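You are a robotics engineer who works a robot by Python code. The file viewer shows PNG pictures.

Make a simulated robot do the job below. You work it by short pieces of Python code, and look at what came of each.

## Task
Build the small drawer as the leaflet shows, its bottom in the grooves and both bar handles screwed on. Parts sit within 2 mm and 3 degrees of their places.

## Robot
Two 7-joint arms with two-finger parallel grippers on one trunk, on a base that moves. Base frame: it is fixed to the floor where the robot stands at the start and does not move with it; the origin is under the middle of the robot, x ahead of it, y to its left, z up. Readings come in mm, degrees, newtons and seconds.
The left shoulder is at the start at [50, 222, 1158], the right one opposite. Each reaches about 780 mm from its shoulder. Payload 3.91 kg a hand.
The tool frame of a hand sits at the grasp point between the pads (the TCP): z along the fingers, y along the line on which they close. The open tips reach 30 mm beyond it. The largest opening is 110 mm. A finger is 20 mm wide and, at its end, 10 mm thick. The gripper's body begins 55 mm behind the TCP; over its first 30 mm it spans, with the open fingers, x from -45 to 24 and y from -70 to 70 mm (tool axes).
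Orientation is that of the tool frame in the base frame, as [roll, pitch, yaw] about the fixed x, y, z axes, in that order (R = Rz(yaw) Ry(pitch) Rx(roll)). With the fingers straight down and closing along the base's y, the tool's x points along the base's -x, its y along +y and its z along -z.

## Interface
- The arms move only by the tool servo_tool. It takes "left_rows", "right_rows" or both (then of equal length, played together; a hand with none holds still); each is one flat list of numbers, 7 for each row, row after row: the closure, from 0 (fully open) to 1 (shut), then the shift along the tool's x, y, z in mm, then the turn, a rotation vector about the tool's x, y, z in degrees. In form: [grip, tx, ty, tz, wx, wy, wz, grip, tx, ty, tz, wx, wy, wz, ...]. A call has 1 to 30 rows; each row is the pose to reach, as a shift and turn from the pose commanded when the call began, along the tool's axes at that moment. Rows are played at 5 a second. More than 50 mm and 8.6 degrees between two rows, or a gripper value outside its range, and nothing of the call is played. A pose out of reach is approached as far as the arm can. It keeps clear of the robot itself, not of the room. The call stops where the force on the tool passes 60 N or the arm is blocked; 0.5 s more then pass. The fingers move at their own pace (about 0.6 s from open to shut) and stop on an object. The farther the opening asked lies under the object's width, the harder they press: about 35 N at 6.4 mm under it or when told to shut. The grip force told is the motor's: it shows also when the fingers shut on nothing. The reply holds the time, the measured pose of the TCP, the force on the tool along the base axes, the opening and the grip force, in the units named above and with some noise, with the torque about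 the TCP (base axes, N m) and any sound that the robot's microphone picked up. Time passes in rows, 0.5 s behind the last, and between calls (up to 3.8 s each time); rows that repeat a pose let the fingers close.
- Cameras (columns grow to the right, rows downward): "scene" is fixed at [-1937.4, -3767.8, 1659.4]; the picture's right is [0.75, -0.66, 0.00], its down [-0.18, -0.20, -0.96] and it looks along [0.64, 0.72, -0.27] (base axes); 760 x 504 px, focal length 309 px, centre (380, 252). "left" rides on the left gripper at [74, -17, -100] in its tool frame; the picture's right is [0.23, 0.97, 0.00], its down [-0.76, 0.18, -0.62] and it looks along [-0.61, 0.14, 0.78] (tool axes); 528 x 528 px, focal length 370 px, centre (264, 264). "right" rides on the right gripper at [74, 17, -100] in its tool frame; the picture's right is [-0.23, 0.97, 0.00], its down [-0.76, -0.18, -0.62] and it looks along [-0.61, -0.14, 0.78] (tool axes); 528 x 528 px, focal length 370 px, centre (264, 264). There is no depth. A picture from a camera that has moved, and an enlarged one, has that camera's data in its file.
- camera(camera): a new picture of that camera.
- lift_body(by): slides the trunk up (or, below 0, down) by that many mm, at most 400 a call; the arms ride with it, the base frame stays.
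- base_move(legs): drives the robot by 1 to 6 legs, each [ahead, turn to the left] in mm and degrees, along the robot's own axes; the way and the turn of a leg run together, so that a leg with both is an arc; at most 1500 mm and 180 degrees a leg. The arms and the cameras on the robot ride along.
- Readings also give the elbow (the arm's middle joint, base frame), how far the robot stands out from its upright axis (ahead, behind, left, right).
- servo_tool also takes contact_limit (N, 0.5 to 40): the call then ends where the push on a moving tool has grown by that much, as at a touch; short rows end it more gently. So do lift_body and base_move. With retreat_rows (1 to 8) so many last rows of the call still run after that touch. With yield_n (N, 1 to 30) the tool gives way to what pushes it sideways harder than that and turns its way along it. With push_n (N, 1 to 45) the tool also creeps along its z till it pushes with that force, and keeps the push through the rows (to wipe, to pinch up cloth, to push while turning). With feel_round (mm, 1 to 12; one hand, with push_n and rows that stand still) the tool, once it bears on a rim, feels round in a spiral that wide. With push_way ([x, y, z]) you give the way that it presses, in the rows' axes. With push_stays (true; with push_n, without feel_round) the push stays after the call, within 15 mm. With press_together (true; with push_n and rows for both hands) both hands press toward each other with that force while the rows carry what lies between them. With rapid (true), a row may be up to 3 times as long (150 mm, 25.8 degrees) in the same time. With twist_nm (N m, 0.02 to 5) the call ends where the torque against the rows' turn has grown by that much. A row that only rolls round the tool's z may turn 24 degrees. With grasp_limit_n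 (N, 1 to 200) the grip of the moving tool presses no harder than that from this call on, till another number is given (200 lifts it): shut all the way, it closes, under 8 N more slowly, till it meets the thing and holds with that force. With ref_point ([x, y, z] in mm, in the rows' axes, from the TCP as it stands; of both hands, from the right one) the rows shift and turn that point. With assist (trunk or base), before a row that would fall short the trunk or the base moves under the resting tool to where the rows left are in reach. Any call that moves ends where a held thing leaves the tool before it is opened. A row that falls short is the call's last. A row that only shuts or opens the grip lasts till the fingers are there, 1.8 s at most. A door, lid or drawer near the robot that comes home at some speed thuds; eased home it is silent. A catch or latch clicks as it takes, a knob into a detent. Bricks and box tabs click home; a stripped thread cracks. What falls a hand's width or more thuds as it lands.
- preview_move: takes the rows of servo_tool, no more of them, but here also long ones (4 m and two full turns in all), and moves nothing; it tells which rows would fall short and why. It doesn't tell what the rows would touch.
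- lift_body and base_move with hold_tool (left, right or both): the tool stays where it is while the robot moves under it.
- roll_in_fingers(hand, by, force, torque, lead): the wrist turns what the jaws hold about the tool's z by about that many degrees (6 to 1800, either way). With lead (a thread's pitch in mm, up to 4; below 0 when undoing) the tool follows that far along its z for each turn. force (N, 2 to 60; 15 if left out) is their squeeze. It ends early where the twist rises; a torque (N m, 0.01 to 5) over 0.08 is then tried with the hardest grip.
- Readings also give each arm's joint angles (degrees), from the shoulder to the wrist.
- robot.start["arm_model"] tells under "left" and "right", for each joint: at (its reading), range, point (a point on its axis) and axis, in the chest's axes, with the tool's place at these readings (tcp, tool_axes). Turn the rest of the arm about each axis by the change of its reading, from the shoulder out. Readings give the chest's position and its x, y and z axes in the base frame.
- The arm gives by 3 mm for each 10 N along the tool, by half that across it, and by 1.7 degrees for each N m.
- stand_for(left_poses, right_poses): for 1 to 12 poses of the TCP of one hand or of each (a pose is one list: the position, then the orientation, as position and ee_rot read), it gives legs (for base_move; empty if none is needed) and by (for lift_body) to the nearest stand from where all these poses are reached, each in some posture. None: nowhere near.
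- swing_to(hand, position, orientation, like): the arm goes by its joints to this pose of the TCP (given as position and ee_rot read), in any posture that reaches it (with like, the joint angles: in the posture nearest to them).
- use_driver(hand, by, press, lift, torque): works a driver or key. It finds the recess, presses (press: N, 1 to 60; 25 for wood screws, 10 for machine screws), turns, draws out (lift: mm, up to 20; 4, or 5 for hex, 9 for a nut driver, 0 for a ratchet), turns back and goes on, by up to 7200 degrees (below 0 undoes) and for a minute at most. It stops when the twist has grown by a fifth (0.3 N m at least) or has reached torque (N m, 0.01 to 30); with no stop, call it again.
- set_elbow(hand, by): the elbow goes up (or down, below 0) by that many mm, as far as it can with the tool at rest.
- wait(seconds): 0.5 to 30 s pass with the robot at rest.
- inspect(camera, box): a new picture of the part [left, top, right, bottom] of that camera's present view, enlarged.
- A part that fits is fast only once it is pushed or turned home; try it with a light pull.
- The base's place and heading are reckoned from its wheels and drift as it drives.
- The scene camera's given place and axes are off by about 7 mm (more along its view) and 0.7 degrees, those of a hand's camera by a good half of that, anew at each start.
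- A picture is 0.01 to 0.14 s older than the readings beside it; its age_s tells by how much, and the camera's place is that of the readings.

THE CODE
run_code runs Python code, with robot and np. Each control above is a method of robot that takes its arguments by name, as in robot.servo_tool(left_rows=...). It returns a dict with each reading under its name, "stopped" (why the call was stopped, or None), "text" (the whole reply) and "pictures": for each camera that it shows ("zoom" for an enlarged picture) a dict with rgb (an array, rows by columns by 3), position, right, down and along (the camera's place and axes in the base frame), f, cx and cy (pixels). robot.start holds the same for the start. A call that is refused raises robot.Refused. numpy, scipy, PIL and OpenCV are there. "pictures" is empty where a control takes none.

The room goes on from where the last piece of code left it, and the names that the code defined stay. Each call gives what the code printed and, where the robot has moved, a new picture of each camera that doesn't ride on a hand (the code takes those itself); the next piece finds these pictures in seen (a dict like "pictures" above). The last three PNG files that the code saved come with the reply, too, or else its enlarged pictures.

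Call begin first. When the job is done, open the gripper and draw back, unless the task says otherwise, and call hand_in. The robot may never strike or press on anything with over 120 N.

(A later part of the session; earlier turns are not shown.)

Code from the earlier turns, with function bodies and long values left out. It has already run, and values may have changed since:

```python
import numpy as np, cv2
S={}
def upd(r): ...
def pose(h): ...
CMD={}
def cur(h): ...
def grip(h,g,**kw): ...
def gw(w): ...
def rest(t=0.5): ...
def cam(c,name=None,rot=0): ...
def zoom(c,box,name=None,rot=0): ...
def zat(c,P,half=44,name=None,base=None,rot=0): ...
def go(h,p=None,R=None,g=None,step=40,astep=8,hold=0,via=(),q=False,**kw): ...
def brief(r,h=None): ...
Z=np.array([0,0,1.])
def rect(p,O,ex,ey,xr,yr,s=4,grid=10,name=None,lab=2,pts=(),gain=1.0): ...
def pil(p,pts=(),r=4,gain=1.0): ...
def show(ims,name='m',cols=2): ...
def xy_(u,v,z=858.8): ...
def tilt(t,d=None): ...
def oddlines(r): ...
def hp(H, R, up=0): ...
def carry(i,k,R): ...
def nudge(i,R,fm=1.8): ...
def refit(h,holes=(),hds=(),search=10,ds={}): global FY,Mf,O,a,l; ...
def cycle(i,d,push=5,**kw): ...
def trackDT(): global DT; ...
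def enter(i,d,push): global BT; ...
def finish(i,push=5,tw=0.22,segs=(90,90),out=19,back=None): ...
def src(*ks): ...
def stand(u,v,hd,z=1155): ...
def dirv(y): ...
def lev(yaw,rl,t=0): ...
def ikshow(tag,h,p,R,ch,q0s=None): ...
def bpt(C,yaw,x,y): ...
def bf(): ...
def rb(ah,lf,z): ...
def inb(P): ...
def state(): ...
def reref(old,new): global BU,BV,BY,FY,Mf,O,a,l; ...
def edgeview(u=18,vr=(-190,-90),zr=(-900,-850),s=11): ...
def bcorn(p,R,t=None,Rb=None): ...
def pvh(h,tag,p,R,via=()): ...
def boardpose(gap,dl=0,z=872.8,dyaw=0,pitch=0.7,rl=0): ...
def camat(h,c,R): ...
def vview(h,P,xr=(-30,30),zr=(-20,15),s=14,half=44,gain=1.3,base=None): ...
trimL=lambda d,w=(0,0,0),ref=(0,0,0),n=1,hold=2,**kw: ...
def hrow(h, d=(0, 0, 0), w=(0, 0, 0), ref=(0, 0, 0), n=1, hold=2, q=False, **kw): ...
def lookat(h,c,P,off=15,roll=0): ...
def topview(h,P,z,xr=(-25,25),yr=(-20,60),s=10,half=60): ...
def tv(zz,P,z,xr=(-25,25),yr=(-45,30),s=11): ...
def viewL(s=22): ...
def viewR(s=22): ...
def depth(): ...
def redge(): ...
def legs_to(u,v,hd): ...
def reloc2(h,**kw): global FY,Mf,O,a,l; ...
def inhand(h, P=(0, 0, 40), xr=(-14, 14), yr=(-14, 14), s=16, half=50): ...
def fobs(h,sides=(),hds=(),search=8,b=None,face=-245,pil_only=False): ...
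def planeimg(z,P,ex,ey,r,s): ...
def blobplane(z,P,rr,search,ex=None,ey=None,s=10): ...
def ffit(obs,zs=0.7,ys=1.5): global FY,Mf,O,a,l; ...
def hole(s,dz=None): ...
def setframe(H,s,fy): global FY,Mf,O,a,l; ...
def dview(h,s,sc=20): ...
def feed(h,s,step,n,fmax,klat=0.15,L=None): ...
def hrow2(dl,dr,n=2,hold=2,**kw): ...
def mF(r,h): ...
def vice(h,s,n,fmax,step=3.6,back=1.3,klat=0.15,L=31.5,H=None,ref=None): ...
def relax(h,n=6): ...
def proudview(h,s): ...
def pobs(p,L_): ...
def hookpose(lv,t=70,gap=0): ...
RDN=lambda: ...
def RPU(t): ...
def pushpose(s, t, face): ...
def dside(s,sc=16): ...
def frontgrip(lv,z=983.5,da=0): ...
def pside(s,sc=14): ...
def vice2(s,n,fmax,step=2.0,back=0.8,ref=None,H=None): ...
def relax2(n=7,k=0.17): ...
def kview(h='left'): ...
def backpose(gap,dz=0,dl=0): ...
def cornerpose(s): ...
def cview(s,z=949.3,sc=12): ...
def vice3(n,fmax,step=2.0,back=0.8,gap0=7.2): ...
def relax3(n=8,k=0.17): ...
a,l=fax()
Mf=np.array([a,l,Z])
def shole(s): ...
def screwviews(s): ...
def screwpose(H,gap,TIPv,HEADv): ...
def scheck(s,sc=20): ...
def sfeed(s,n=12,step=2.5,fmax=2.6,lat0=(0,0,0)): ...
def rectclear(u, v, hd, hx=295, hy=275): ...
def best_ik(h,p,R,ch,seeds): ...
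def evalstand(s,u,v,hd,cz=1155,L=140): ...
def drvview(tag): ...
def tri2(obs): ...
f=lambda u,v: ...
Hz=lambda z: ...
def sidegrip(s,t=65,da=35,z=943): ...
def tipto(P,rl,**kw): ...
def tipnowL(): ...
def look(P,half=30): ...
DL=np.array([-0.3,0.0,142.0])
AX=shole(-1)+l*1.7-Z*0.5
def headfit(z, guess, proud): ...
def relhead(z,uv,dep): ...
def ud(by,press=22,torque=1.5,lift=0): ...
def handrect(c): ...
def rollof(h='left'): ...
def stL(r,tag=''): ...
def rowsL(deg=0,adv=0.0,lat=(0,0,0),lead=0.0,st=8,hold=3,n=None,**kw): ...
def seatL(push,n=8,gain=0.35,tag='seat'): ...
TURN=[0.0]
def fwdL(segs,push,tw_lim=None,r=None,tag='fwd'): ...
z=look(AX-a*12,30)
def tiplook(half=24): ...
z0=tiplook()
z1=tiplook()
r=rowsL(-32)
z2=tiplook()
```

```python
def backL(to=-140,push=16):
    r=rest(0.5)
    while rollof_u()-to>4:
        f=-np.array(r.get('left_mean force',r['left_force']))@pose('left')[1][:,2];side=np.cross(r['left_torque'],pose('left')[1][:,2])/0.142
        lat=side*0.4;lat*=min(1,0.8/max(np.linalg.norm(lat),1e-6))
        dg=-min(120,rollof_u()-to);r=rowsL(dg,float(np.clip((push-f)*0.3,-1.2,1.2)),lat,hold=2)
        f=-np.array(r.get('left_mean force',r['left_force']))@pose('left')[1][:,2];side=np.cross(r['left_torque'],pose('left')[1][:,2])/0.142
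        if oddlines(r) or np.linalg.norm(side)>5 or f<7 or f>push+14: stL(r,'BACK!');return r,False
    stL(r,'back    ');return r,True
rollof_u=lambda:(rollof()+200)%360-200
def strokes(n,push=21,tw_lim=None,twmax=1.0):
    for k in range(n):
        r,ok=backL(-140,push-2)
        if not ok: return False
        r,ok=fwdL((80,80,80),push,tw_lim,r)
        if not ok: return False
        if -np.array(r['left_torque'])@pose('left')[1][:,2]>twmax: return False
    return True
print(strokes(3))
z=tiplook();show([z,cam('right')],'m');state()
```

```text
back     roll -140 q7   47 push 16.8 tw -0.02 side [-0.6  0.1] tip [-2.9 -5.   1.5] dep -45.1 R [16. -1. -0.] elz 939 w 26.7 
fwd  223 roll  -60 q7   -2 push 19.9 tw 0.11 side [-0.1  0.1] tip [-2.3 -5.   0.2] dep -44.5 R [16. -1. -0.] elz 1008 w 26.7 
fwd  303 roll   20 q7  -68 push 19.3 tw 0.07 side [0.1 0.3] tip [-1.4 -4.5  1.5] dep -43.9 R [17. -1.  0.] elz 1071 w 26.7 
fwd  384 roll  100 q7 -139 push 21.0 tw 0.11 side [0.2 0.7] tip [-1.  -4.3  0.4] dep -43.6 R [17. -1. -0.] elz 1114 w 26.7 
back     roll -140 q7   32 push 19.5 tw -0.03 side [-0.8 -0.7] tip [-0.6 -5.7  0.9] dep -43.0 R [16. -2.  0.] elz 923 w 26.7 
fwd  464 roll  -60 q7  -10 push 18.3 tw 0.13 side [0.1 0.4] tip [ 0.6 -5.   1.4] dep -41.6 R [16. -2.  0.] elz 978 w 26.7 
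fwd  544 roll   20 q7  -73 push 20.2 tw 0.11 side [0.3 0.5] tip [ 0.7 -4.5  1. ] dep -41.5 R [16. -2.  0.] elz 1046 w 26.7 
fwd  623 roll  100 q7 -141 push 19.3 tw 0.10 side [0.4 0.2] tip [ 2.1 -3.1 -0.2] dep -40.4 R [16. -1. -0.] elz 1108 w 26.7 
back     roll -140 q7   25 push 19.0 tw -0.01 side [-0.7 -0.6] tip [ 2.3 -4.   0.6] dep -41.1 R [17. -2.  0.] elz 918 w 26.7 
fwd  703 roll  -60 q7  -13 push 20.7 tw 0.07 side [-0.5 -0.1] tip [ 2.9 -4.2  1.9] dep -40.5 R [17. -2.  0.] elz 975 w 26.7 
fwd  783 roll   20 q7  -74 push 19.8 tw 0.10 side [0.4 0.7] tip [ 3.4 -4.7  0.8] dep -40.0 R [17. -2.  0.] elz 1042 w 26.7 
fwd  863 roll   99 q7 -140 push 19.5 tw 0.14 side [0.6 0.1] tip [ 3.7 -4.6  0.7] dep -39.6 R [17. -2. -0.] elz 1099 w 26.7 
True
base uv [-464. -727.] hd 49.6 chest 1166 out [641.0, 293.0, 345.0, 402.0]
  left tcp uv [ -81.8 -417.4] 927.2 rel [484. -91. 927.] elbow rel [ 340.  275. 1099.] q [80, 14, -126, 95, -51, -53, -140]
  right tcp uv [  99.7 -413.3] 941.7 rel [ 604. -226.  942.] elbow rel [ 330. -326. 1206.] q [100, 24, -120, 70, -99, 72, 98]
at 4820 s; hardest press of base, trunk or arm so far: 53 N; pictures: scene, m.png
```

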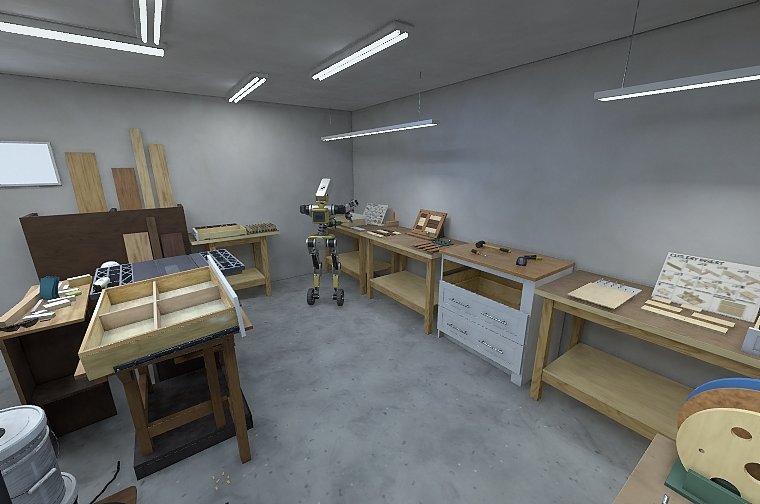

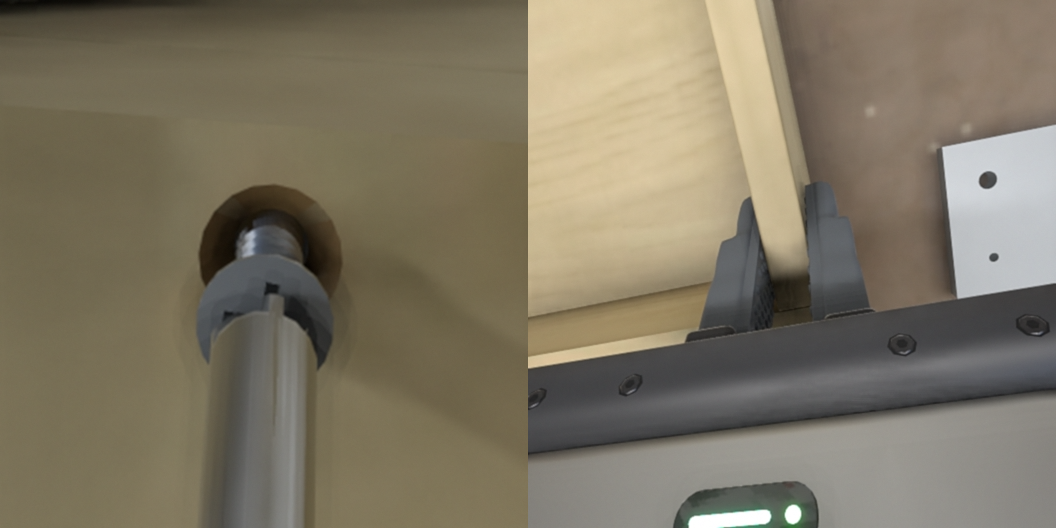

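```python
print(strokes(4,twmax=0.5))
z=tiplook();cN=cam('left');show([z,handrect(cN)],'m');state()
```

```text
back     roll -140 q7   27 push 19.1 tw -0.02 side [-0.5 -0.6] tip [ 5.2 -4.5  1.5] dep -38.0 R [16. -2. -0.] elz 922 w 26.7 
fwd  942 roll  -60 q7  -12 push 18.8 tw 0.09 side [ 0.  -0.1] tip [ 5.2 -4.8  0.8] dep -38.0 R [16. -2.  0.] elz 971 w 26.7 
fwd 1022 roll   20 q7  -74 push 20.4 tw 0.20 side [0.1 0.5] tip [ 7.6 -3.9  0.7] dep -36.0 R [17. -2.  0.] elz 1039 w 26.7 
fwd 1102 roll  100 q7 -139 push 20.9 tw 0.19 side [-0.2  0.5] tip [ 8.1 -3.7  0.9] dep -35.5 R [17. -1.  0.] elz 1107 w 26.7 
back     roll -140 q7   26 push 20.0 tw 0.01 side [-0.1 -0.3] tip [ 7.9 -4.8  1.3] dep -35.4 R [17. -2. -0.] elz 921 w 26.7 
fwd 1181 roll  -60 q7  -11 push 17.1 tw 0.15 side [-0.3 -0. ] tip [ 9.8 -4.2  1.4] dep -33.5 R [16. -2.  0.] elz 976 w 26.7 
fwd 1261 roll   19 q7  -72 push 22.1 tw 0.11 side [0.1 1. ] tip [ 8.7 -4.3  0.2] dep -34.7 R [17. -1.  0.] elz 1044 w 26.7 
fwd 1341 roll  100 q7 -139 push 17.3 tw 0.07 side [ 0.1 -0.6] tip [ 9.5 -3.4  2.6] dep -33.9 R [16. -2.  0.] elz 1113 w 26.7 
back     roll -140 q7   29 push 18.1 tw 0.02 side [-0.2 -0.7] tip [11.4 -4.   0.9] dep -32.1 R [17. -2. -0.] elz 921 w 26.7 
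fwd 1421 roll  -60 q7  -11 push 20.4 tw 0.21 side [0.2 0.7] tip [12.1 -3.6  1. ] dep -31.4 R [17. -1. -0.] elz 974 w 26.7 
fwd 1501 roll   19 q7  -72 push 21.1 tw 0.18 side [-0.1 -0.2] tip [11.9 -4.   1.1] dep -31.7 R [17. -2.  0.] elz 1043 w 26.7 
fwd 1581 roll  100 q7 -140 push 19.4 tw 0.07 side [0.4 0.1] tip [12.  -4.3  1.6] dep -31.6 R [17. -1.  0.] elz 1103 w 26.7 
back     roll -140 q7   22 push 18.4 tw -0.03 side [-0.6 -0.2] tip [13.9 -4.1  1. ] dep -29.6 R [17. -1. -0.] elz 920 w 26.7 
fwd 1660 roll  -60 q7  -15 push 20.8 tw 0.26 side [0.5 0. ] tip [14.1 -4.4 -0.1] dep -29.3 R [17. -2.  0.] elz 966 w 26.7 
fwd 1740 roll   20 q7  -74 push 21.4 tw 0.06 side [-0.4  0.4] tip [13.2 -4.6  0.4] dep -30.3 R [17. -1.  0.] elz 1036 w 26.7 
fwd 1820 roll  100 q7 -140 push 19.7 tw 0.22 side [ 0.4 -0.1] tip [14.8 -3.7  0.7] dep -28.7 R [17. -2.  0.] elz 1102 w 26.7 
True
base uv [-464. -727.] hd 49.6 chest 1166 out [641.0, 293.0, 337.0, 402.0]
  left tcp uv [ -70.8 -417.1] 927.4 rel [491. -99. 927.] elbow rel [ 341.  272. 1102.] q [80, 12, -126, 93, -50, -52, -140]
  right tcp uv [  99.8 -413.2] 941.7 rel [ 605. -226.  942.] elbow rel [ 334. -332. 1203.] q [100, 24, -120, 70, -99, 72, 98]
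at 4883 s; hardest press of base, trunk or arm so far: 53 N; pictures: scene, m.png
```

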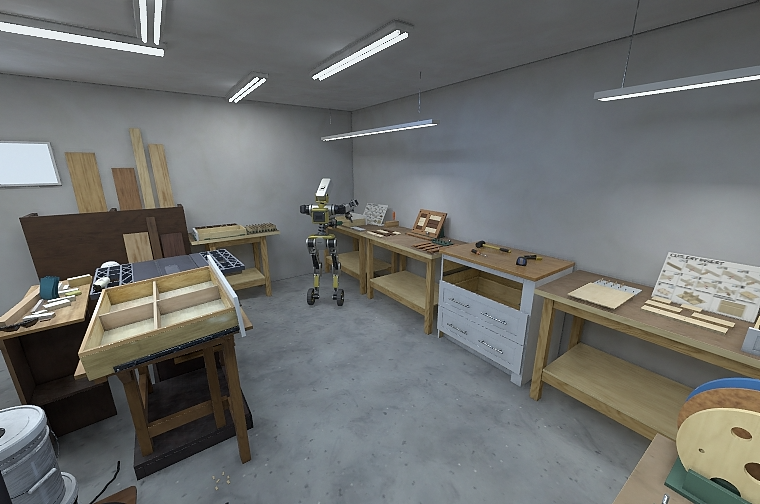

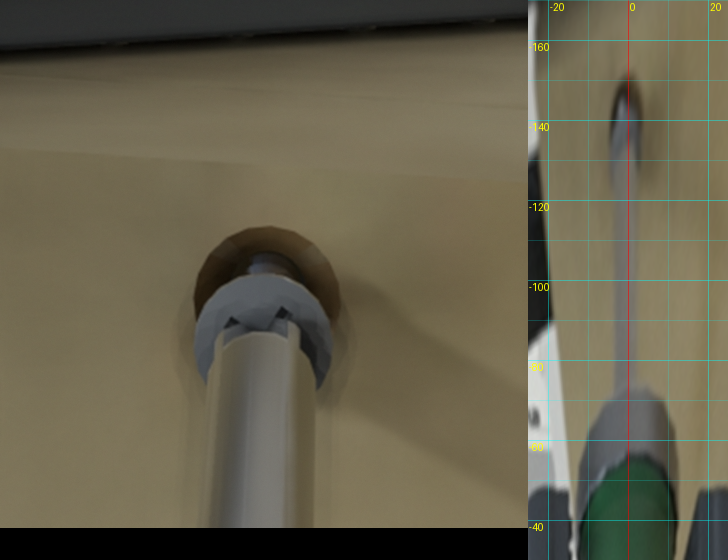

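```python
DL=np.array([-0.3,0.0,136.0])
cR1=cam('right')
print(strokes(4,tw_lim=0.5,twmax=0.55))
z=tiplook();cN=cam('left');cR2=cam('right');show([z,handrect(cN),cR1,cR2],'m');state()
```

```text
back     roll -140 q7   25 push 19.7 tw -0.03 side [-1.  -0.2] tip [ 9.1 -3.3  0.8] dep -34.1 R [17. -1. -0.] elz 919 w 26.7 
fwd 1900 roll  -60 q7  -13 push 18.8 tw 0.15 side [0.1 0.3] tip [ 9.4 -3.6  0.8] dep -33.8 R [17. -2. -0.] elz 971 w 26.7 
fwd 1979 roll   19 q7  -74 push 20.1 tw 0.16 side [ 0.4 -0.1] tip [10.9 -3.2 -0.9] dep -32.6 R [17. -1. -0.] elz 1036 w 26.7 
fwd 2060 roll  100 q7 -138 push 21.1 tw 0.29 side [0.6 1.2] tip [ 9.9 -4.6  1.9] dep -33.5 R [17. -1. -0.] elz 1104 w 26.7 
back     roll -140 q7   23 push 19.7 tw -0.00 side [-0.7 -1. ] tip [10.6 -3.8  0.7] dep -32.8 R [17. -1.  0.] elz 922 w 26.7 
fwd 2139 roll  -60 q7  -13 push 20.8 tw 0.28 side [-0.1  0.4] tip [11.6 -5.2  0.9] dep -31.9 R [17. -1. -0.] elz 973 w 26.7 
fwd 2219 roll   20 q7  -72 push 20.4 tw 0.29 side [0.4 0.5] tip [12.5 -3.3  0.4] dep -30.8 R [17. -1.  0.] elz 1042 w 26.7 
fwd 2299 roll  100 q7 -138 push 19.4 tw 0.28 side [0.6 0.4] tip [13.5 -4.5  1.1] dep -29.8 R [17. -1.  0.] elz 1108 w 26.7 
back     roll -140 q7   24 push 18.3 tw -0.02 side [-0.6 -1. ] tip [14.1 -4.   0.6] dep -29.3 R [17. -1.  0.] elz 922 w 26.7 
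fwd 2378 roll  -60 q7  -12 push 18.6 tw 0.20 side [-0.3 -0.2] tip [14.5 -3.8  0.1] dep -28.9 R [17. -1.  0.] elz 978 w 26.7 
fwd 2458 roll   20 q7  -72 push 19.9 tw 0.23 side [0.1 0.2] tip [13.4 -4.3  0.9] dep -30.0 R [18. -1.  0.] elz 1045 w 26.7 
fwd 2538 roll  100 q7 -138 push 21.7 tw 0.33 side [0.9 0.4] tip [13.7 -2.6  1.2] dep -29.8 R [18. -1. -0.] elz 1107 w 26.7 
back     roll -140 q7   27 push 20.3 tw -0.01 side [-0.1 -0.1] tip [14.4 -3.5  1.3] dep -29.2 R [18. -1. -0.] elz 922 w 26.7 
fwd 2618 roll  -60 q7  -12 push 20.6 tw 0.30 side [-0.1  0. ] tip [14.7 -3.6  1.1] dep -28.9 R [18. -1.  0.] elz 974 w 26.7 
fwd 2697 roll   19 q7  -72 push 19.7 tw 0.30 side [0.6 0.2] tip [15.3 -5.3  1.4] dep -28.3 R [18. -1. -0.] elz 1042 w 26.7 
fwd 2777 roll   99 q7 -136 push 18.3 tw 0.35 side [0.4 0.2] tip [15.5 -3.5 -0.3] dep -28.1 R [18. -1. -0.] elz 1112 w 26.7 
True
base uv [-464. -727.] hd 49.6 chest 1166 out [642.0, 293.0, 325.0, 402.0]
  left tcp uv [ -64.1 -415.9] 926.4 rel [ 496. -103.  926.] elbow rel [ 344.  259. 1112.] q [82, 10, -129, 91, -49, -53, -137]
  right tcp uv [ 100.  -413.1] 942.1 rel [ 605. -226.  942.] elbow rel [ 330. -330. 1205.] q [100, 24, -120, 70, -99, 72, 98]
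at 4951 s; hardest press of base, trunk or arm so far: 53 N; pictures: scene, m.png
```

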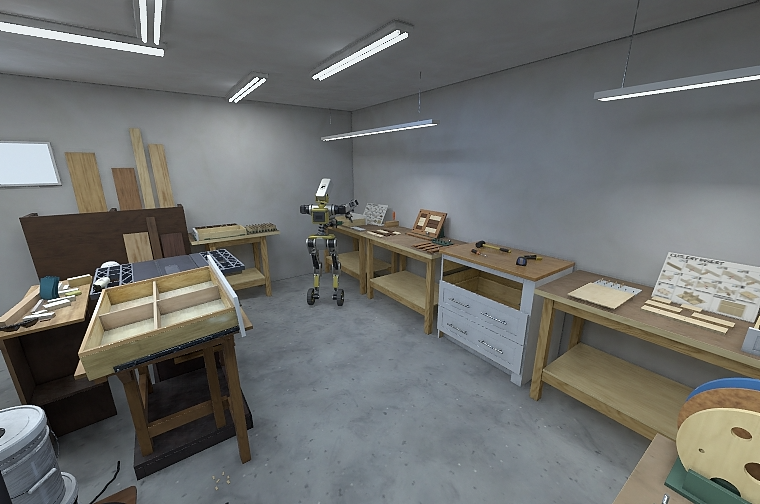

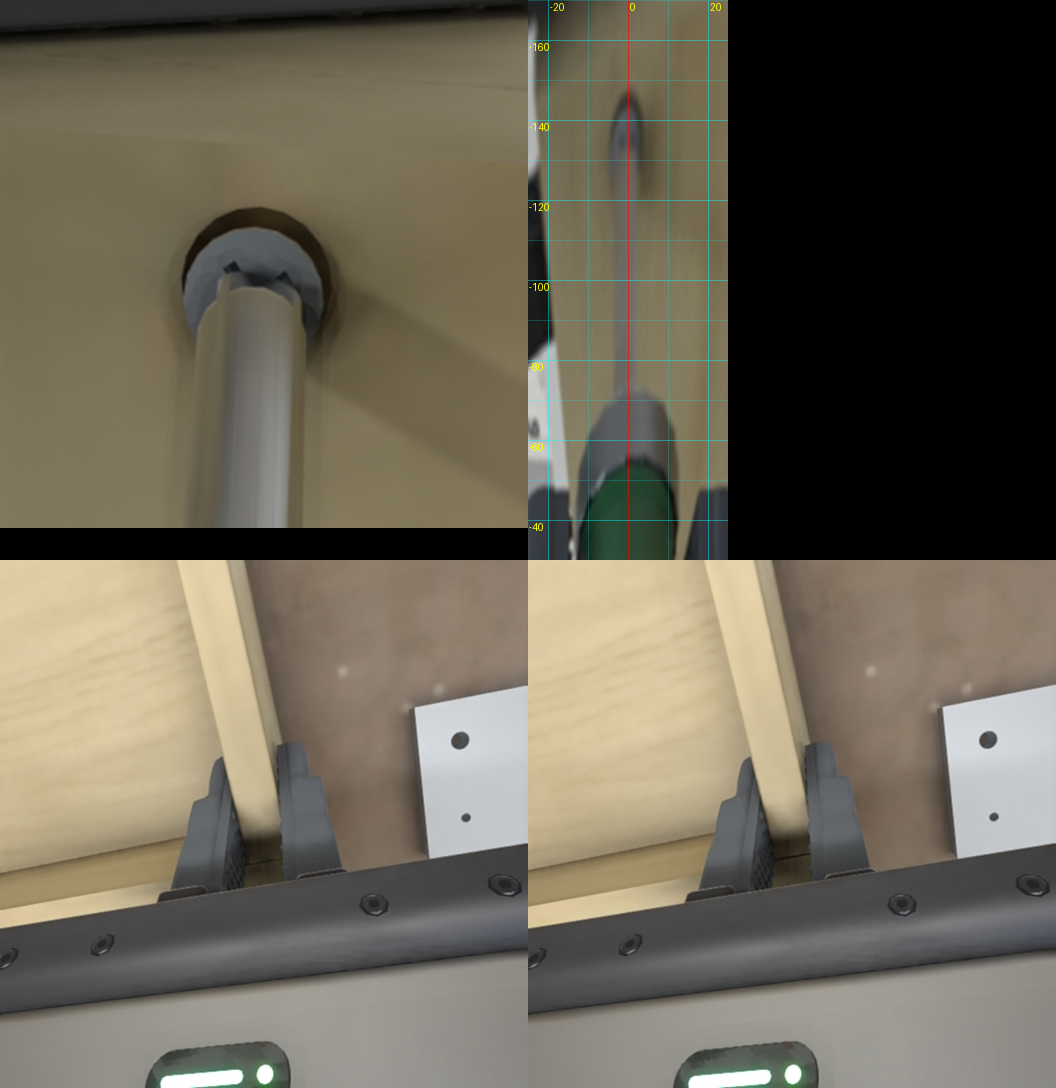

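```python
def twof(r): return -np.array(r['left_torque'])@pose('left')[1][:,2]
def finestroke(push=21,top=0.62,seg=40,st=4,to=100,r=None):
    r=r or rest(0.5)
    while rollof_u()<to-5:
        zt=pose('left')[1][:,2];f=-np.array(r.get('left_mean force',r['left_force']))@zt;side=np.cross(r['left_torque'],zt)/0.136
        lat=side*0.4;lat*=min(1,0.8/max(np.linalg.norm(lat),1e-6));dg=min(seg,to-rollof_u());r0=rollof()
        r=rowsL(dg,float(np.clip((push-f)*0.35,-1.5,1.5)),lat,lead=1.8,st=st,hold=1,twist_nm=float(max(0.1,top-twof(r))));TURN[0]+=(rollof()-r0+90)%360-90
        f,tw,side,dep=stL(r,'fine %4.0f'%TURN[0])
        if oddlines(r) or np.linalg.norm(side)>5 or f<push*0.5 or f>push+12 or tw>top: return r,False
    return r,True
r,ok=backL(-140,19)
if ok: r,ok=finestroke(r=r)
z=tiplook();show([z,cam('right')],'m')
```

```text
back     roll -140 q7   26 push 19.2 tw 0.00 side [-0.7  0. ] tip [16.3 -3.6  1.1] dep -27.4 R [19. -1. -0.] elz 919 w 26.7 
fine 2816 roll -101 q7   13 push 20.7 tw 0.38 side [0.2 0.1] tip [16.1 -5.4  1.7] dep -27.4 R [19. -0.  0.] elz 944 w 26.7 
fine 2856 roll  -61 q7  -10 push 20.3 tw 0.38 side [-0.7  0.4] tip [16.3 -5.1  1.5] dep -27.3 R [20. -1.  1.] elz 977 w 26.7 
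fine 2896 roll  -21 q7  -40 push 20.9 tw 0.40 side [ 0.5 -0.6] tip [16.7 -3.9  0. ] dep -27.0 R [19. -1. -0.] elz 1011 w 26.7 
fine 2936 roll   19 q7  -71 push 20.9 tw 0.40 side [-0.2 -0.1] tip [16.7 -4.6  0.7] dep -27.0 R [19. -0.  1.] elz 1046 w 26.8 
fine 2976 roll   59 q7 -104 push 19.2 tw 0.38 side [ 0.6 -0.7] tip [17.3 -3.2  0.8] dep -26.3 R [18. -1.  0.] elz 1080 w 26.8 
fine 3016 roll   99 q7 -138 push 21.1 tw 0.17 side [0.9 0.6] tip [17.6 -3.3  0.6] dep -26.1 R [19. -1.  0.] elz 1099 w 26.7
at 4974 s; hardest press of base, trunk or arm so far: 53 N; pictures: scene, m.png
```

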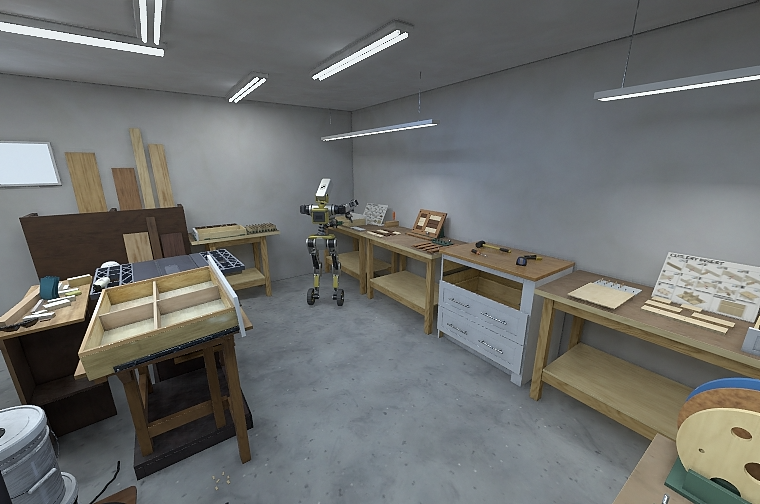

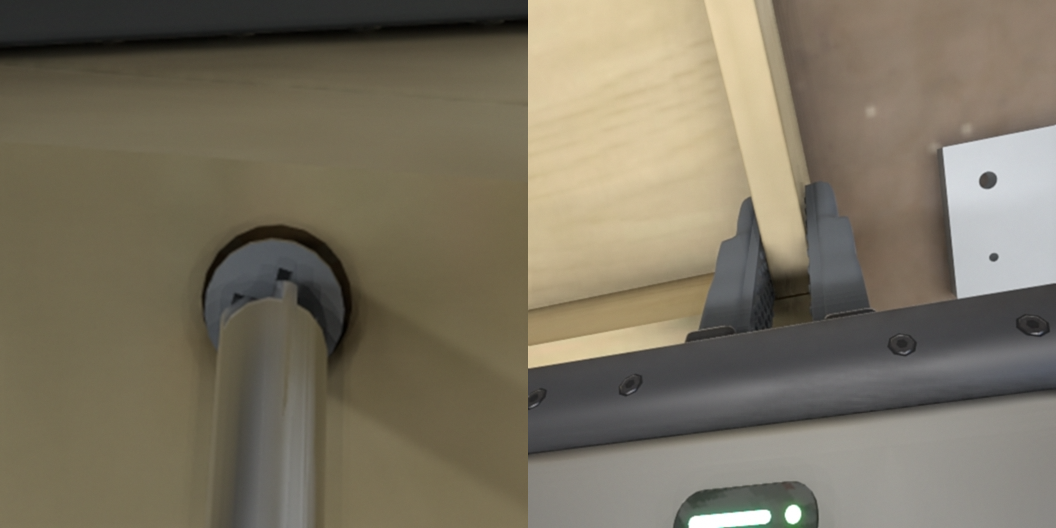

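```python
zj0=zoom('right',[235,265,295,325])
r,ok=backL(-140,19)
if ok: r,ok=finestroke(r=r,top=0.65)
z=tiplook();zj=zoom('right',[235,265,295,325]);show([z,zj0,zj],'m',3)
```

```text
back     roll -140 q7   21 push 18.0 tw -0.01 side [-0.1 -0.4] tip [17.7 -3.5  1. ] dep -25.6 R [18. -1. -0.] elz 920 w 26.7 
fine 3055 roll -101 q7    6 push 19.9 tw 0.07 side [-0.2 -0.7] tip [18.  -3.1  1.1] dep -25.4 R [17. -0. -0.] elz 935 w 26.7 
fine 3095 roll  -61 q7  -14 push 23.3 tw 0.38 side [-0.5  0.9] tip [18.4 -3.2  1.7] dep -25.1 R [19.  0.  0.] elz 961 w 26.7 
fine 3135 roll  -21 q7  -43 push 19.9 tw 0.39 side [0.7 0.1] tip [17.6 -3.2  0.7] dep -25.9 R [19. -1.  1.] elz 1004 w 26.7 
fine 3175 roll   19 q7  -73 push 20.5 tw 0.44 side [-0.1  0. ] tip [17.8 -2.9  0.6] dep -25.7 R [19. -0.  0.] elz 1038 w 26.8 
fine 3215 roll   59 q7 -106 push 20.2 tw 0.36 side [0.5 0.6] tip [18.  -2.4  0.5] dep -25.5 R [18. -0.  0.] elz 1070 w 26.8 
fine 3255 roll   99 q7 -138 push 20.9 tw 0.42 side [-0.3  0.2] tip [19.5 -2.7  0.4] dep -24.0 R [19.  0.  0.] elz 1102 w 26.8
at 4998 s; hardest press of base, trunk or arm so far: 53 N; pictures: scene, m.png
```

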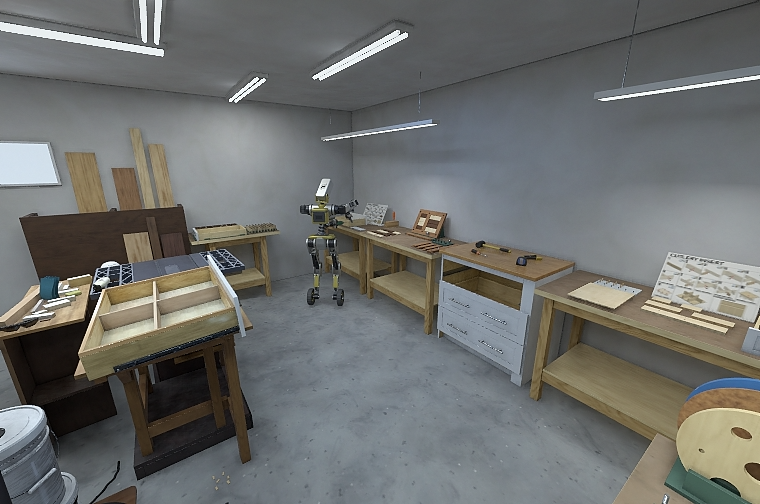

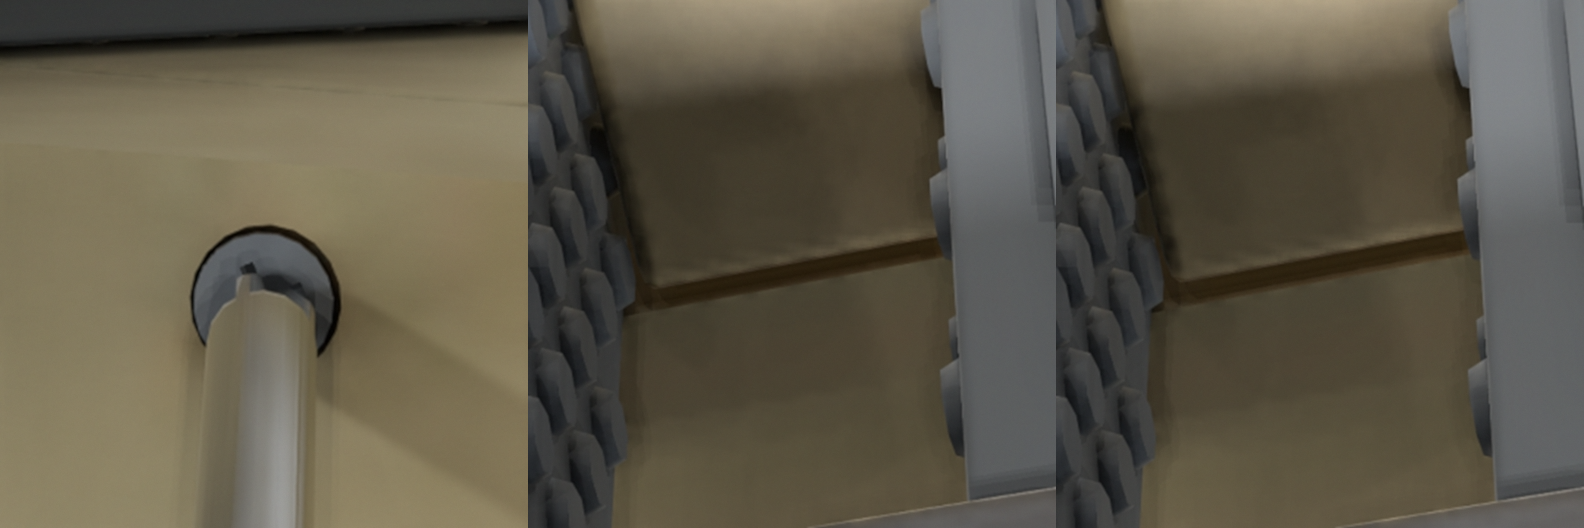

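```python
r,ok=backL(-140,19)
if ok: r,ok=finestroke(r=r,top=0.68,seg=30,st=3)
z=tiplook();zj=zoom('right',[235,265,295,325]);show([z,zj],'m',3)
```

```text
back     roll -140 q7   22 push 19.9 tw -0.03 side [-0.3 -0.4] tip [18.6 -2.9  1.7] dep -24.4 R [19.  0.  0.] elz 917 w 26.7 
fine 3284 roll -111 q7    9 push 20.4 tw 0.33 side [-0.3  0. ] tip [18.8 -2.9  2. ] dep -24.1 R [19.  0.  0.] elz 929 w 26.8 
fine 3314 roll  -81 q7   -2 push 21.8 tw 0.46 side [0.4 0.3] tip [19.9 -2.9  1.4] dep -23.2 R [19. -1.  0.] elz 954 w 26.8 
fine 3344 roll  -51 q7  -20 push 19.8 tw 0.45 side [ 0.2 -0.2] tip [20.1 -3.2  1.6] dep -23.1 R [18. -1. -0.] elz 977 w 27.0 
fine 3374 roll  -21 q7  -42 push 20.7 tw 0.40 side [-0.2 -0.4] tip [19.7 -3.   1.5] dep -23.4 R [19. -1.  0.] elz 1003 w 27.0 
fine 3404 roll    9 q7  -65 push 20.5 tw 0.47 side [0.2 0.7] tip [19.5 -3.8  1.2] dep -23.6 R [20.  1.  0.] elz 1029 w 26.9 
fine 3434 roll   39 q7  -88 push 20.0 tw 0.44 side [-0.8  0.6] tip [19.7 -3.8  0.9] dep -23.5 R [19. -0. -1.] elz 1054 w 27.0 
fine 3459 roll   64 q7 -109 push 2.8 tw 0.01 side [0.3 0.2] tip [19.8 -4.3  0.4] dep -23.5 R [ 2. -0.  1.] elz 1079 w 27.2 ['stopped in row 10 (left hand): the torque grew by the amount asked; the commanded pose is now the measured one']
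at 5023 s; hardest press of base, trunk or arm so far: 53 N; pictures: scene, m.png
```

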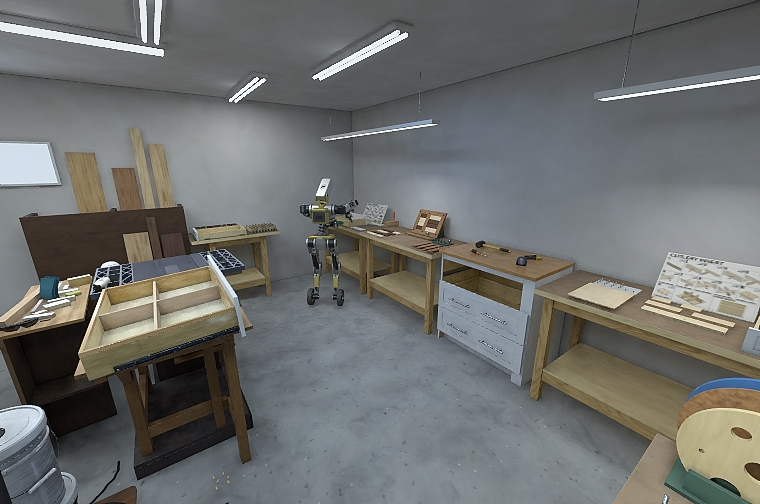

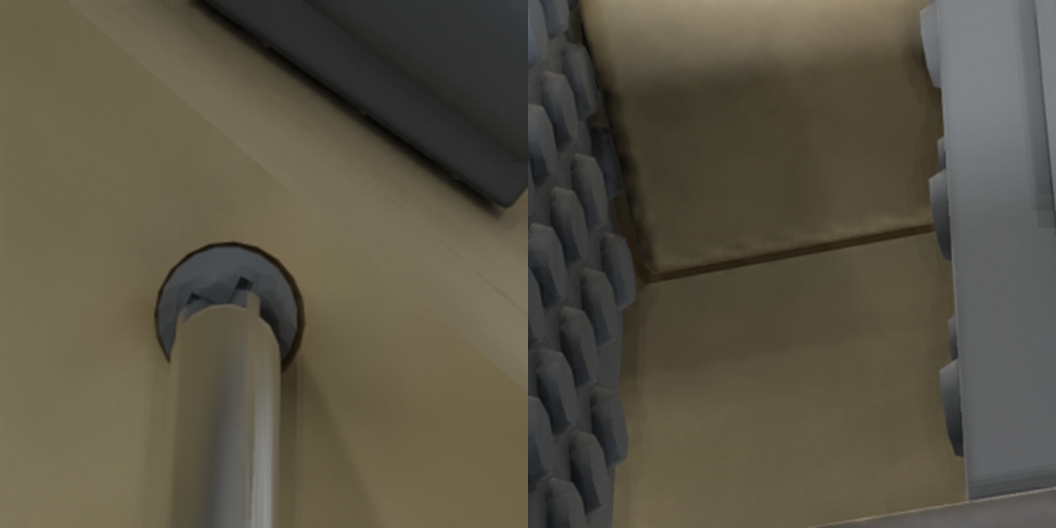

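```python
r=seatL(21)
zs=[tiplook(16)]
for k in range(6):
    r=rowsL(4,0,n=3,hold=1);f,tw,side,dep=stL(r,'snug')
    if tw>0.7 or r['left_gripper_width']>27.8 or oddlines(r): break
zs.append(tiplook(16));zj=zoom('right',[235,265,295,325]);show(zs+[zj],'m',3)
```

```text
seat roll   64 q7 -109 push 2.0 tw -0.02 side [-0.2 -0.2] tip [19.9 -5.1  0.1] dep -24.6 R [ 2. -0.  0.] elz 1079 w 26.9 
seat roll   64 q7 -108 push 6.2 tw -0.04 side [0.3 0.7] tip [20.8 -4.8  0.8] dep -23.8 R [ 5. -0.  1.] elz 1077 w 26.9 
seat roll   64 q7 -108 push 8.2 tw 0.46 side [-0.6  0.3] tip [21.7 -4.6  1.2] dep -25.1 R [ 7. -0.  0.] elz 1077 w 26.9 
seat roll   64 q7 -108 push 14.2 tw 0.22 side [-0.1  0.2] tip [22.  -4.5  1.2] dep -25.1 R [8. 0. 0.] elz 1075 w 26.9 
seat roll   64 q7 -108 push 16.1 tw 0.36 side [-1.  1.] tip [24.1 -4.   0.9] dep -23.1 R [10. -0.  0.] elz 1076 w 26.9 
seat roll   63 q7 -108 push 17.4 tw 0.27 side [-0.6  0.8] tip [24.7 -4.7  0.7] dep -23.3 R [12.  0. -0.] elz 1076 w 26.9 
seat roll   64 q7 -109 push 19.2 tw 0.18 side [-0.1  0.3] tip [24.4 -6.5  0.4] dep -24.5 R [14.  0.  1.] elz 1076 w 26.9 
seat roll   64 q7 -109 push 20.3 tw 0.13 side [0.1 0. ] tip [24.8 -6.7  0.4] dep -24.6 R [14.  0.  0.] elz 1072 w 26.9 
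snug roll   67 q7 -111 push 18.3 tw 0.73 side [-0.4  1.1] tip [25.5 -5.3  0.1] dep -23.2 R [15.  0.  0.] elz 1077 w 27.0
at 5034 s; hardest press of base, trunk or arm so far: 53 N; pictures: scene, m.png
```

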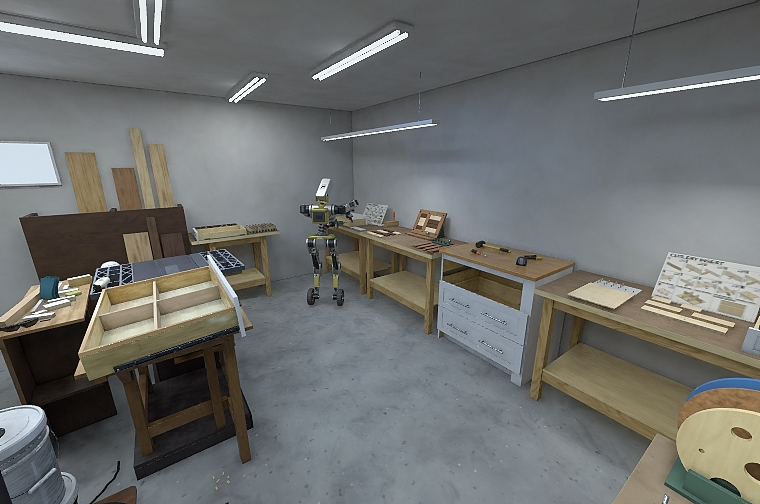

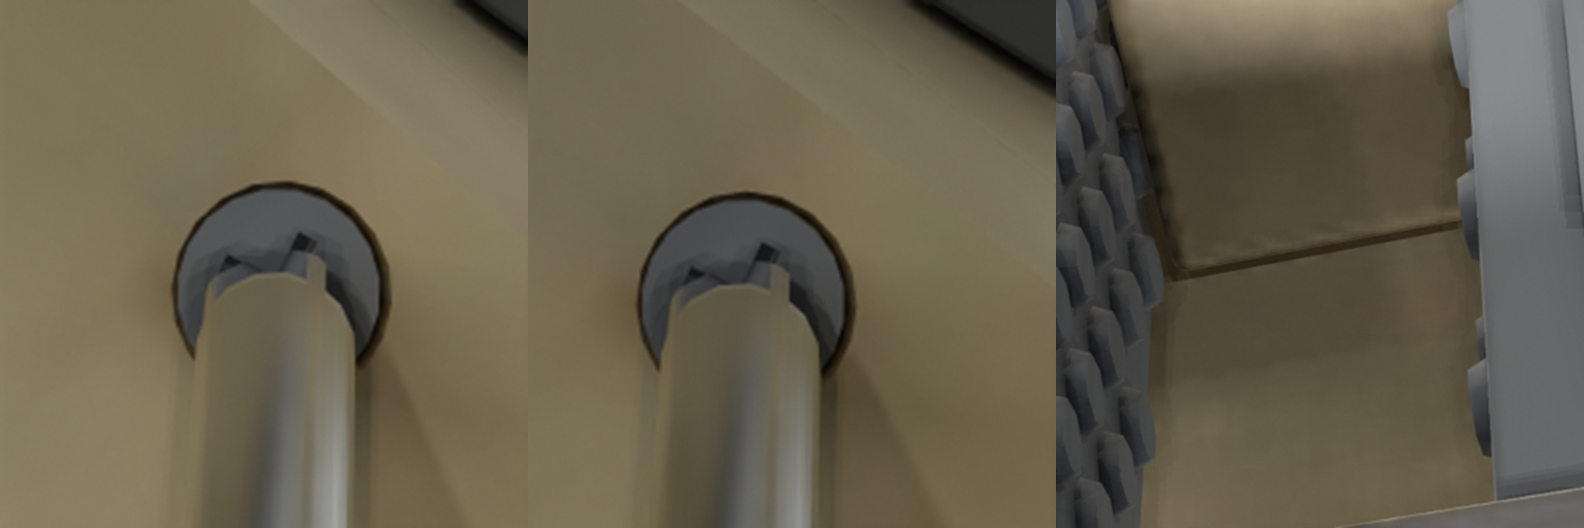

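```python
r=rowsL(0,0.8);stL(r,'press')
for k in range(4):
    r=rowsL(4,0,n=3,hold=1);f,tw,side,dep=stL(r,'snug')
    if tw>0.84 or r['left_gripper_width']>27.9 or oddlines(r): break
zs.append(tiplook(16));zj=zoom('right',[235,265,295,325]);show(zs[1:]+[zj],'m',3)
```

```text
press roll   67 q7 -111 push 18.3 tw 0.41 side [-0.9  0.9] tip [25.8 -5.5 -0.1] dep -23.2 R [15.  1.  0.] elz 1077 w 26.7 
snug roll   71 q7 -114 push 21.4 tw 0.40 side [0.3 0.1] tip [25.9 -4.9  0.3] dep -23.1 R [16.  1. -0.] elz 1080 w 27.0 
snug roll   75 q7 -118 push 18.4 tw 0.65 side [-0.6  0.5] tip [25.9 -5.   0.5] dep -24.3 R [16. -0. -0.] elz 1088 w 27.1 
snug roll   79 q7 -121 push 22.4 tw 0.47 side [0.7 0.7] tip [25.5 -4.9  0.4] dep -24.8 R [17.  1.  1.] elz 1084 w 27.1 
snug roll   83 q7 -125 push 23.2 tw 0.48 side [0.2 0.8] tip [25.1 -4.7  0.4] dep -24.9 R [19.  1. -0.] elz 1091 w 26.9
at 5040 s; hardest press of base, trunk or arm so far: 53 N; pictures: scene, m.png
```

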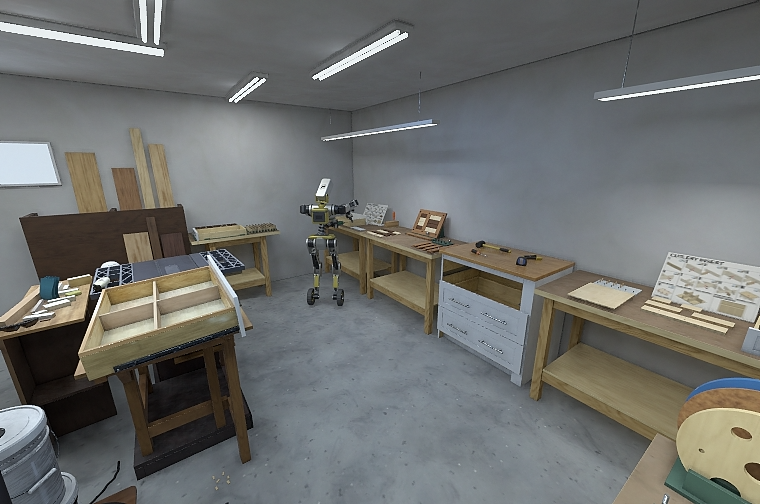

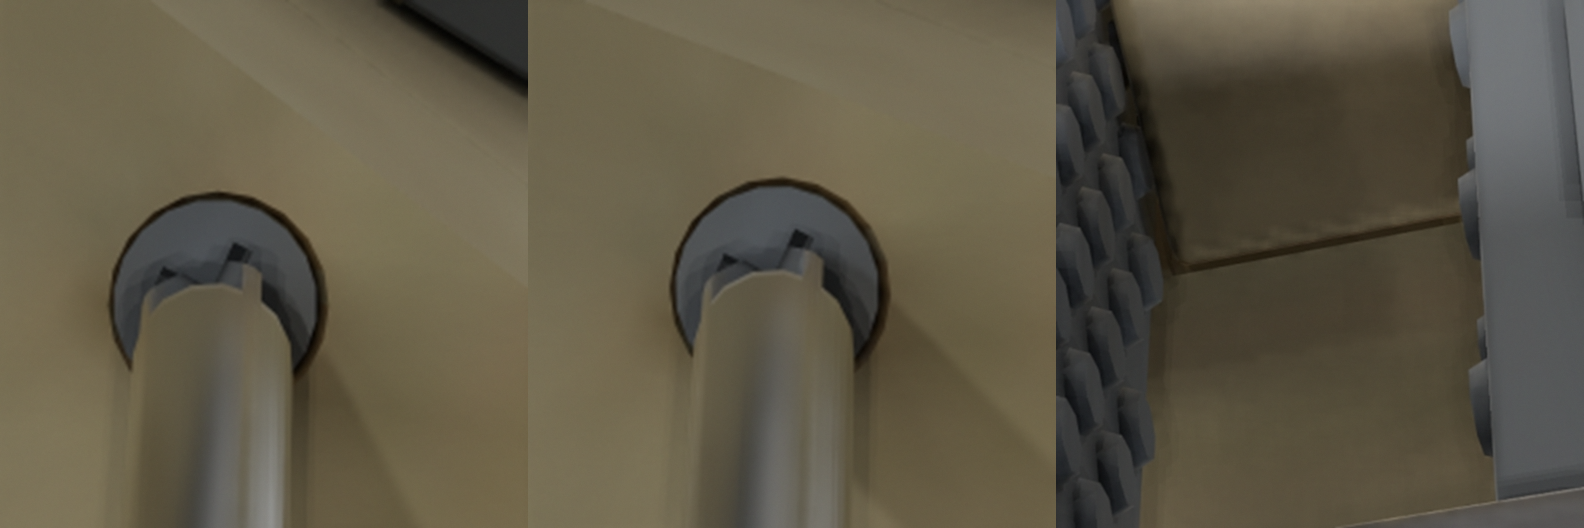

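```python
def probeL(tw,deg=10,st=1.0):
    r=rowsL(-3,0,n=2,hold=1);stL(r,'unload')
    r0=rollof();r=rowsL(deg,0,st=st,hold=1,twist_nm=tw);stL(r,'probe %.1f'%(rollof()-r0));return r
r=probeL(0.8,12)
```

```text
unload roll   81 q7 -123 push 18.0 tw 0.00 side [0.3 0.4] tip [25.3 -4.7  0.2] dep -24.6 R [15.  1. -1.] elz 1088 w 27.2 
probe 10.5 roll   92 q7 -132 push 24.2 tw 1.22 side [0.1 1.8] tip [25.5 -3.9  0.1] dep -24.4 R [16.  0.  3.] elz 1095 w 27.4
at 5045 s; hardest press of base, trunk or arm so far: 53 N; pictures: scene
```

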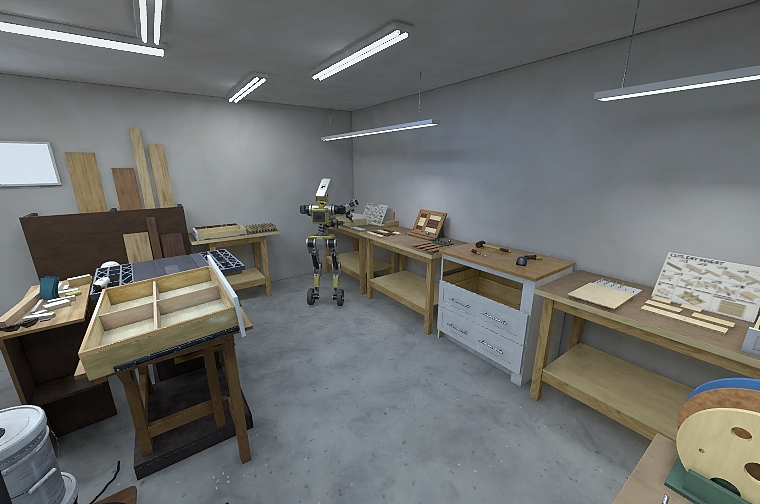

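```python
r=rowsL(-6,0,n=2,hold=1);stL(r,'unload')
r=rowsL(0,-6,hold=1);stL(r,'ease')
r=rowsL(0,-6,hold=1);stL(r,'ease')
r=rowsL(0,-20,hold=1);stL(r,'out')
p,R=pose('left');P=p+R@DL
tipto(P,0)
z=look(P+a*22,30);zj=zoom('right',[235,265,295,325]);show([z,zj],'m');print(S['stops so far'] if 'stops so far' in S else '')
```

```text
unload roll   87 q7 -128 push 17.2 tw 0.01 side [-0.1  0.4] tip [25.6 -4.4  0.2] dep -24.4 R [14. -0. -0.] elz 1092 w 27.1 
ease roll   87 q7 -129 push 6.8 tw 0.01 side [ 0.8 -0.8] tip [25.4 -3.   0.6] dep -23.5 R [11. -1.  3.] elz 1091 w 26.8 
ease roll   87 q7 -130 push -0.8 tw -0.04 side [ 2.1 -2. ] tip [22.  -2.5  0.2] dep -24.6 R [ 5. -1.  4.] elz 1092 w 26.8 
out roll   87 q7 -130 push -0.0 tw -0.03 side [-0.  -0.2] tip [-0.  -6.2  2.9] dep -46.5 R [6. 0. 3.] elz 1098 w 26.8 
L [263.1, -415.3, 928.9] [111.8, -89.6, 60.8] F [0.1, 0.0, -0.8] T [-0.02, -0.01, 0.03] w 26.8 g 33.6
6, the hardest at 110 N
at 5051 s; hardest press of base, trunk or arm so far: 53 N; pictures: scene, m.png
```

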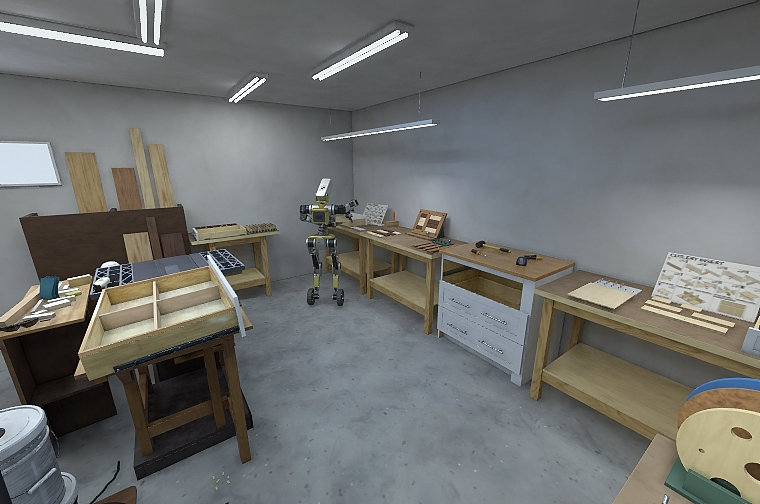

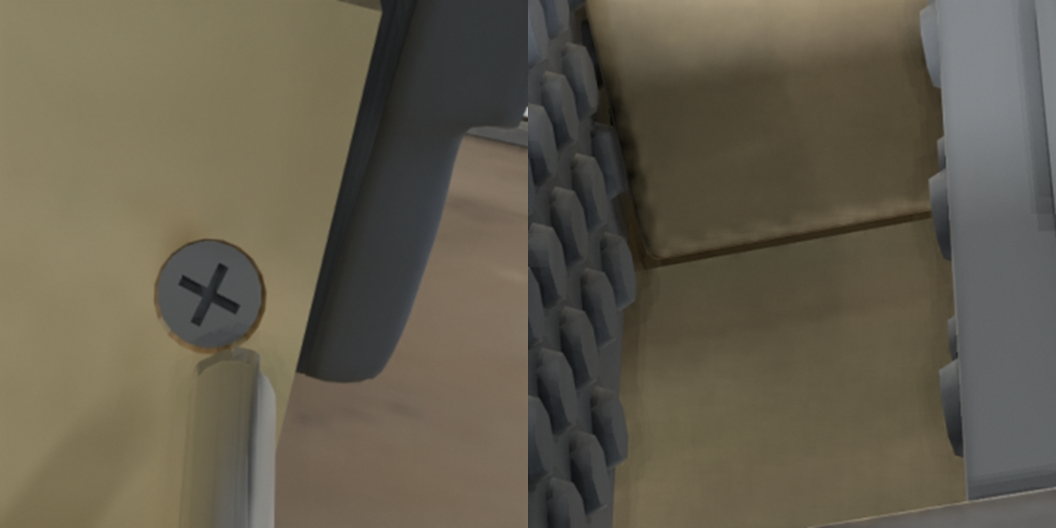

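```python
p,R=cur('left');go('left',p-a*45,R)
hrow('right',a*1.0+Z*0.5)
grip('right',gw(36));brief(rest(0.5),'right')
p,R=cur('right');go('right',p-R[:,2]*15+a*3,R,step=10);go('right',p-R[:,2]*70+a*3,R,g=gw(70))
go('right',xy_(100,-415,1045),tilt(90))
rest();c=cam('right');H=shole(-1);Hz=lambda z:np.array([H[0],H[1],z])
zz=zat('right',Hz(949.3)+a*20,half=60)
im1=rect(zz,Hz(949.3),-l,-a,(-25,25),(-45,5),10,5,lab=2);show([im1,pil(c)],'m')
p,R=cur('left');go('left',p+Z*125,R);state()
```

```text
L [217.1, -408.7, 930.1] [128.7, -89.8, 43.9] F [0.1, -0.5, -0.1] T [-0.01, 0.0, 0.03] w 26.8 g 34.3
R [442.0, -436.2, 945.1] [-179.9, -25.4, -6.8] F [2.4, -1.0, 2.2] T [-0.07, 0.2, 0.15] w 14.6 g 34.7
R [442.2, -436.4, 945.3] [-179.9, -25.2, -6.8] F [1.0, -0.2, 1.4] T [-0.03, 0.02, -0.01] w 35.3 g 0.1
R [442.3, -436.4, 945.2] [-180.0, -25.2, -6.8] F [0.0, -0.5, 0.6] T [0.02, 0.01, 0.0] w 35.3 g 0.1
R [437.6, -437.0, 957.0] [-180.0, -25.2, -6.7] F [0.3, -0.5, 1.1] T [-0.01, -0.01, 0.04] w 35.7 g 0.1
R [412.8, -433.5, 1006.0] [-179.8, -25.3, -6.8] F [0.2, -0.2, -0.6] T [-0.02, 0.04, -0.01] w 69.6 g 0.1
R [435.7, -439.5, 1043.0] [-180.0, 0.6, -7.5] F [-0.3, 0.5, 0.7] T [-0.03, -0.04, 0.02] w 69.6 g 0.0
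L [216.6, -411.0, 1054.9] [156.5, -89.9, 16.0] F [-0.7, -0.1, -1.1] T [0.02, 0.01, 0.0] w 26.8 g 33.6
base uv [-464. -727.] hd 49.6 chest 1165 out [656.0, 293.0, 430.0, 388.0]
  left tcp uv [-124.3 -418.2] 1054.9 rel [ 456.  -59. 1055.] elbow rel [ 304.  367. 1114.] q [79, 33, -101, 120, -29, -41, -74]
  right tcp uv [  96.8 -417.2] 1042.8 rel [ 600. -227. 1043.] elbow rel [ 331. -320. 1224.] q [103, 23, -106, 47, -74, 91, 72]
at 5059 s; hardest press of base, trunk or arm so far: 53 N; pictures: scene, m.png
```

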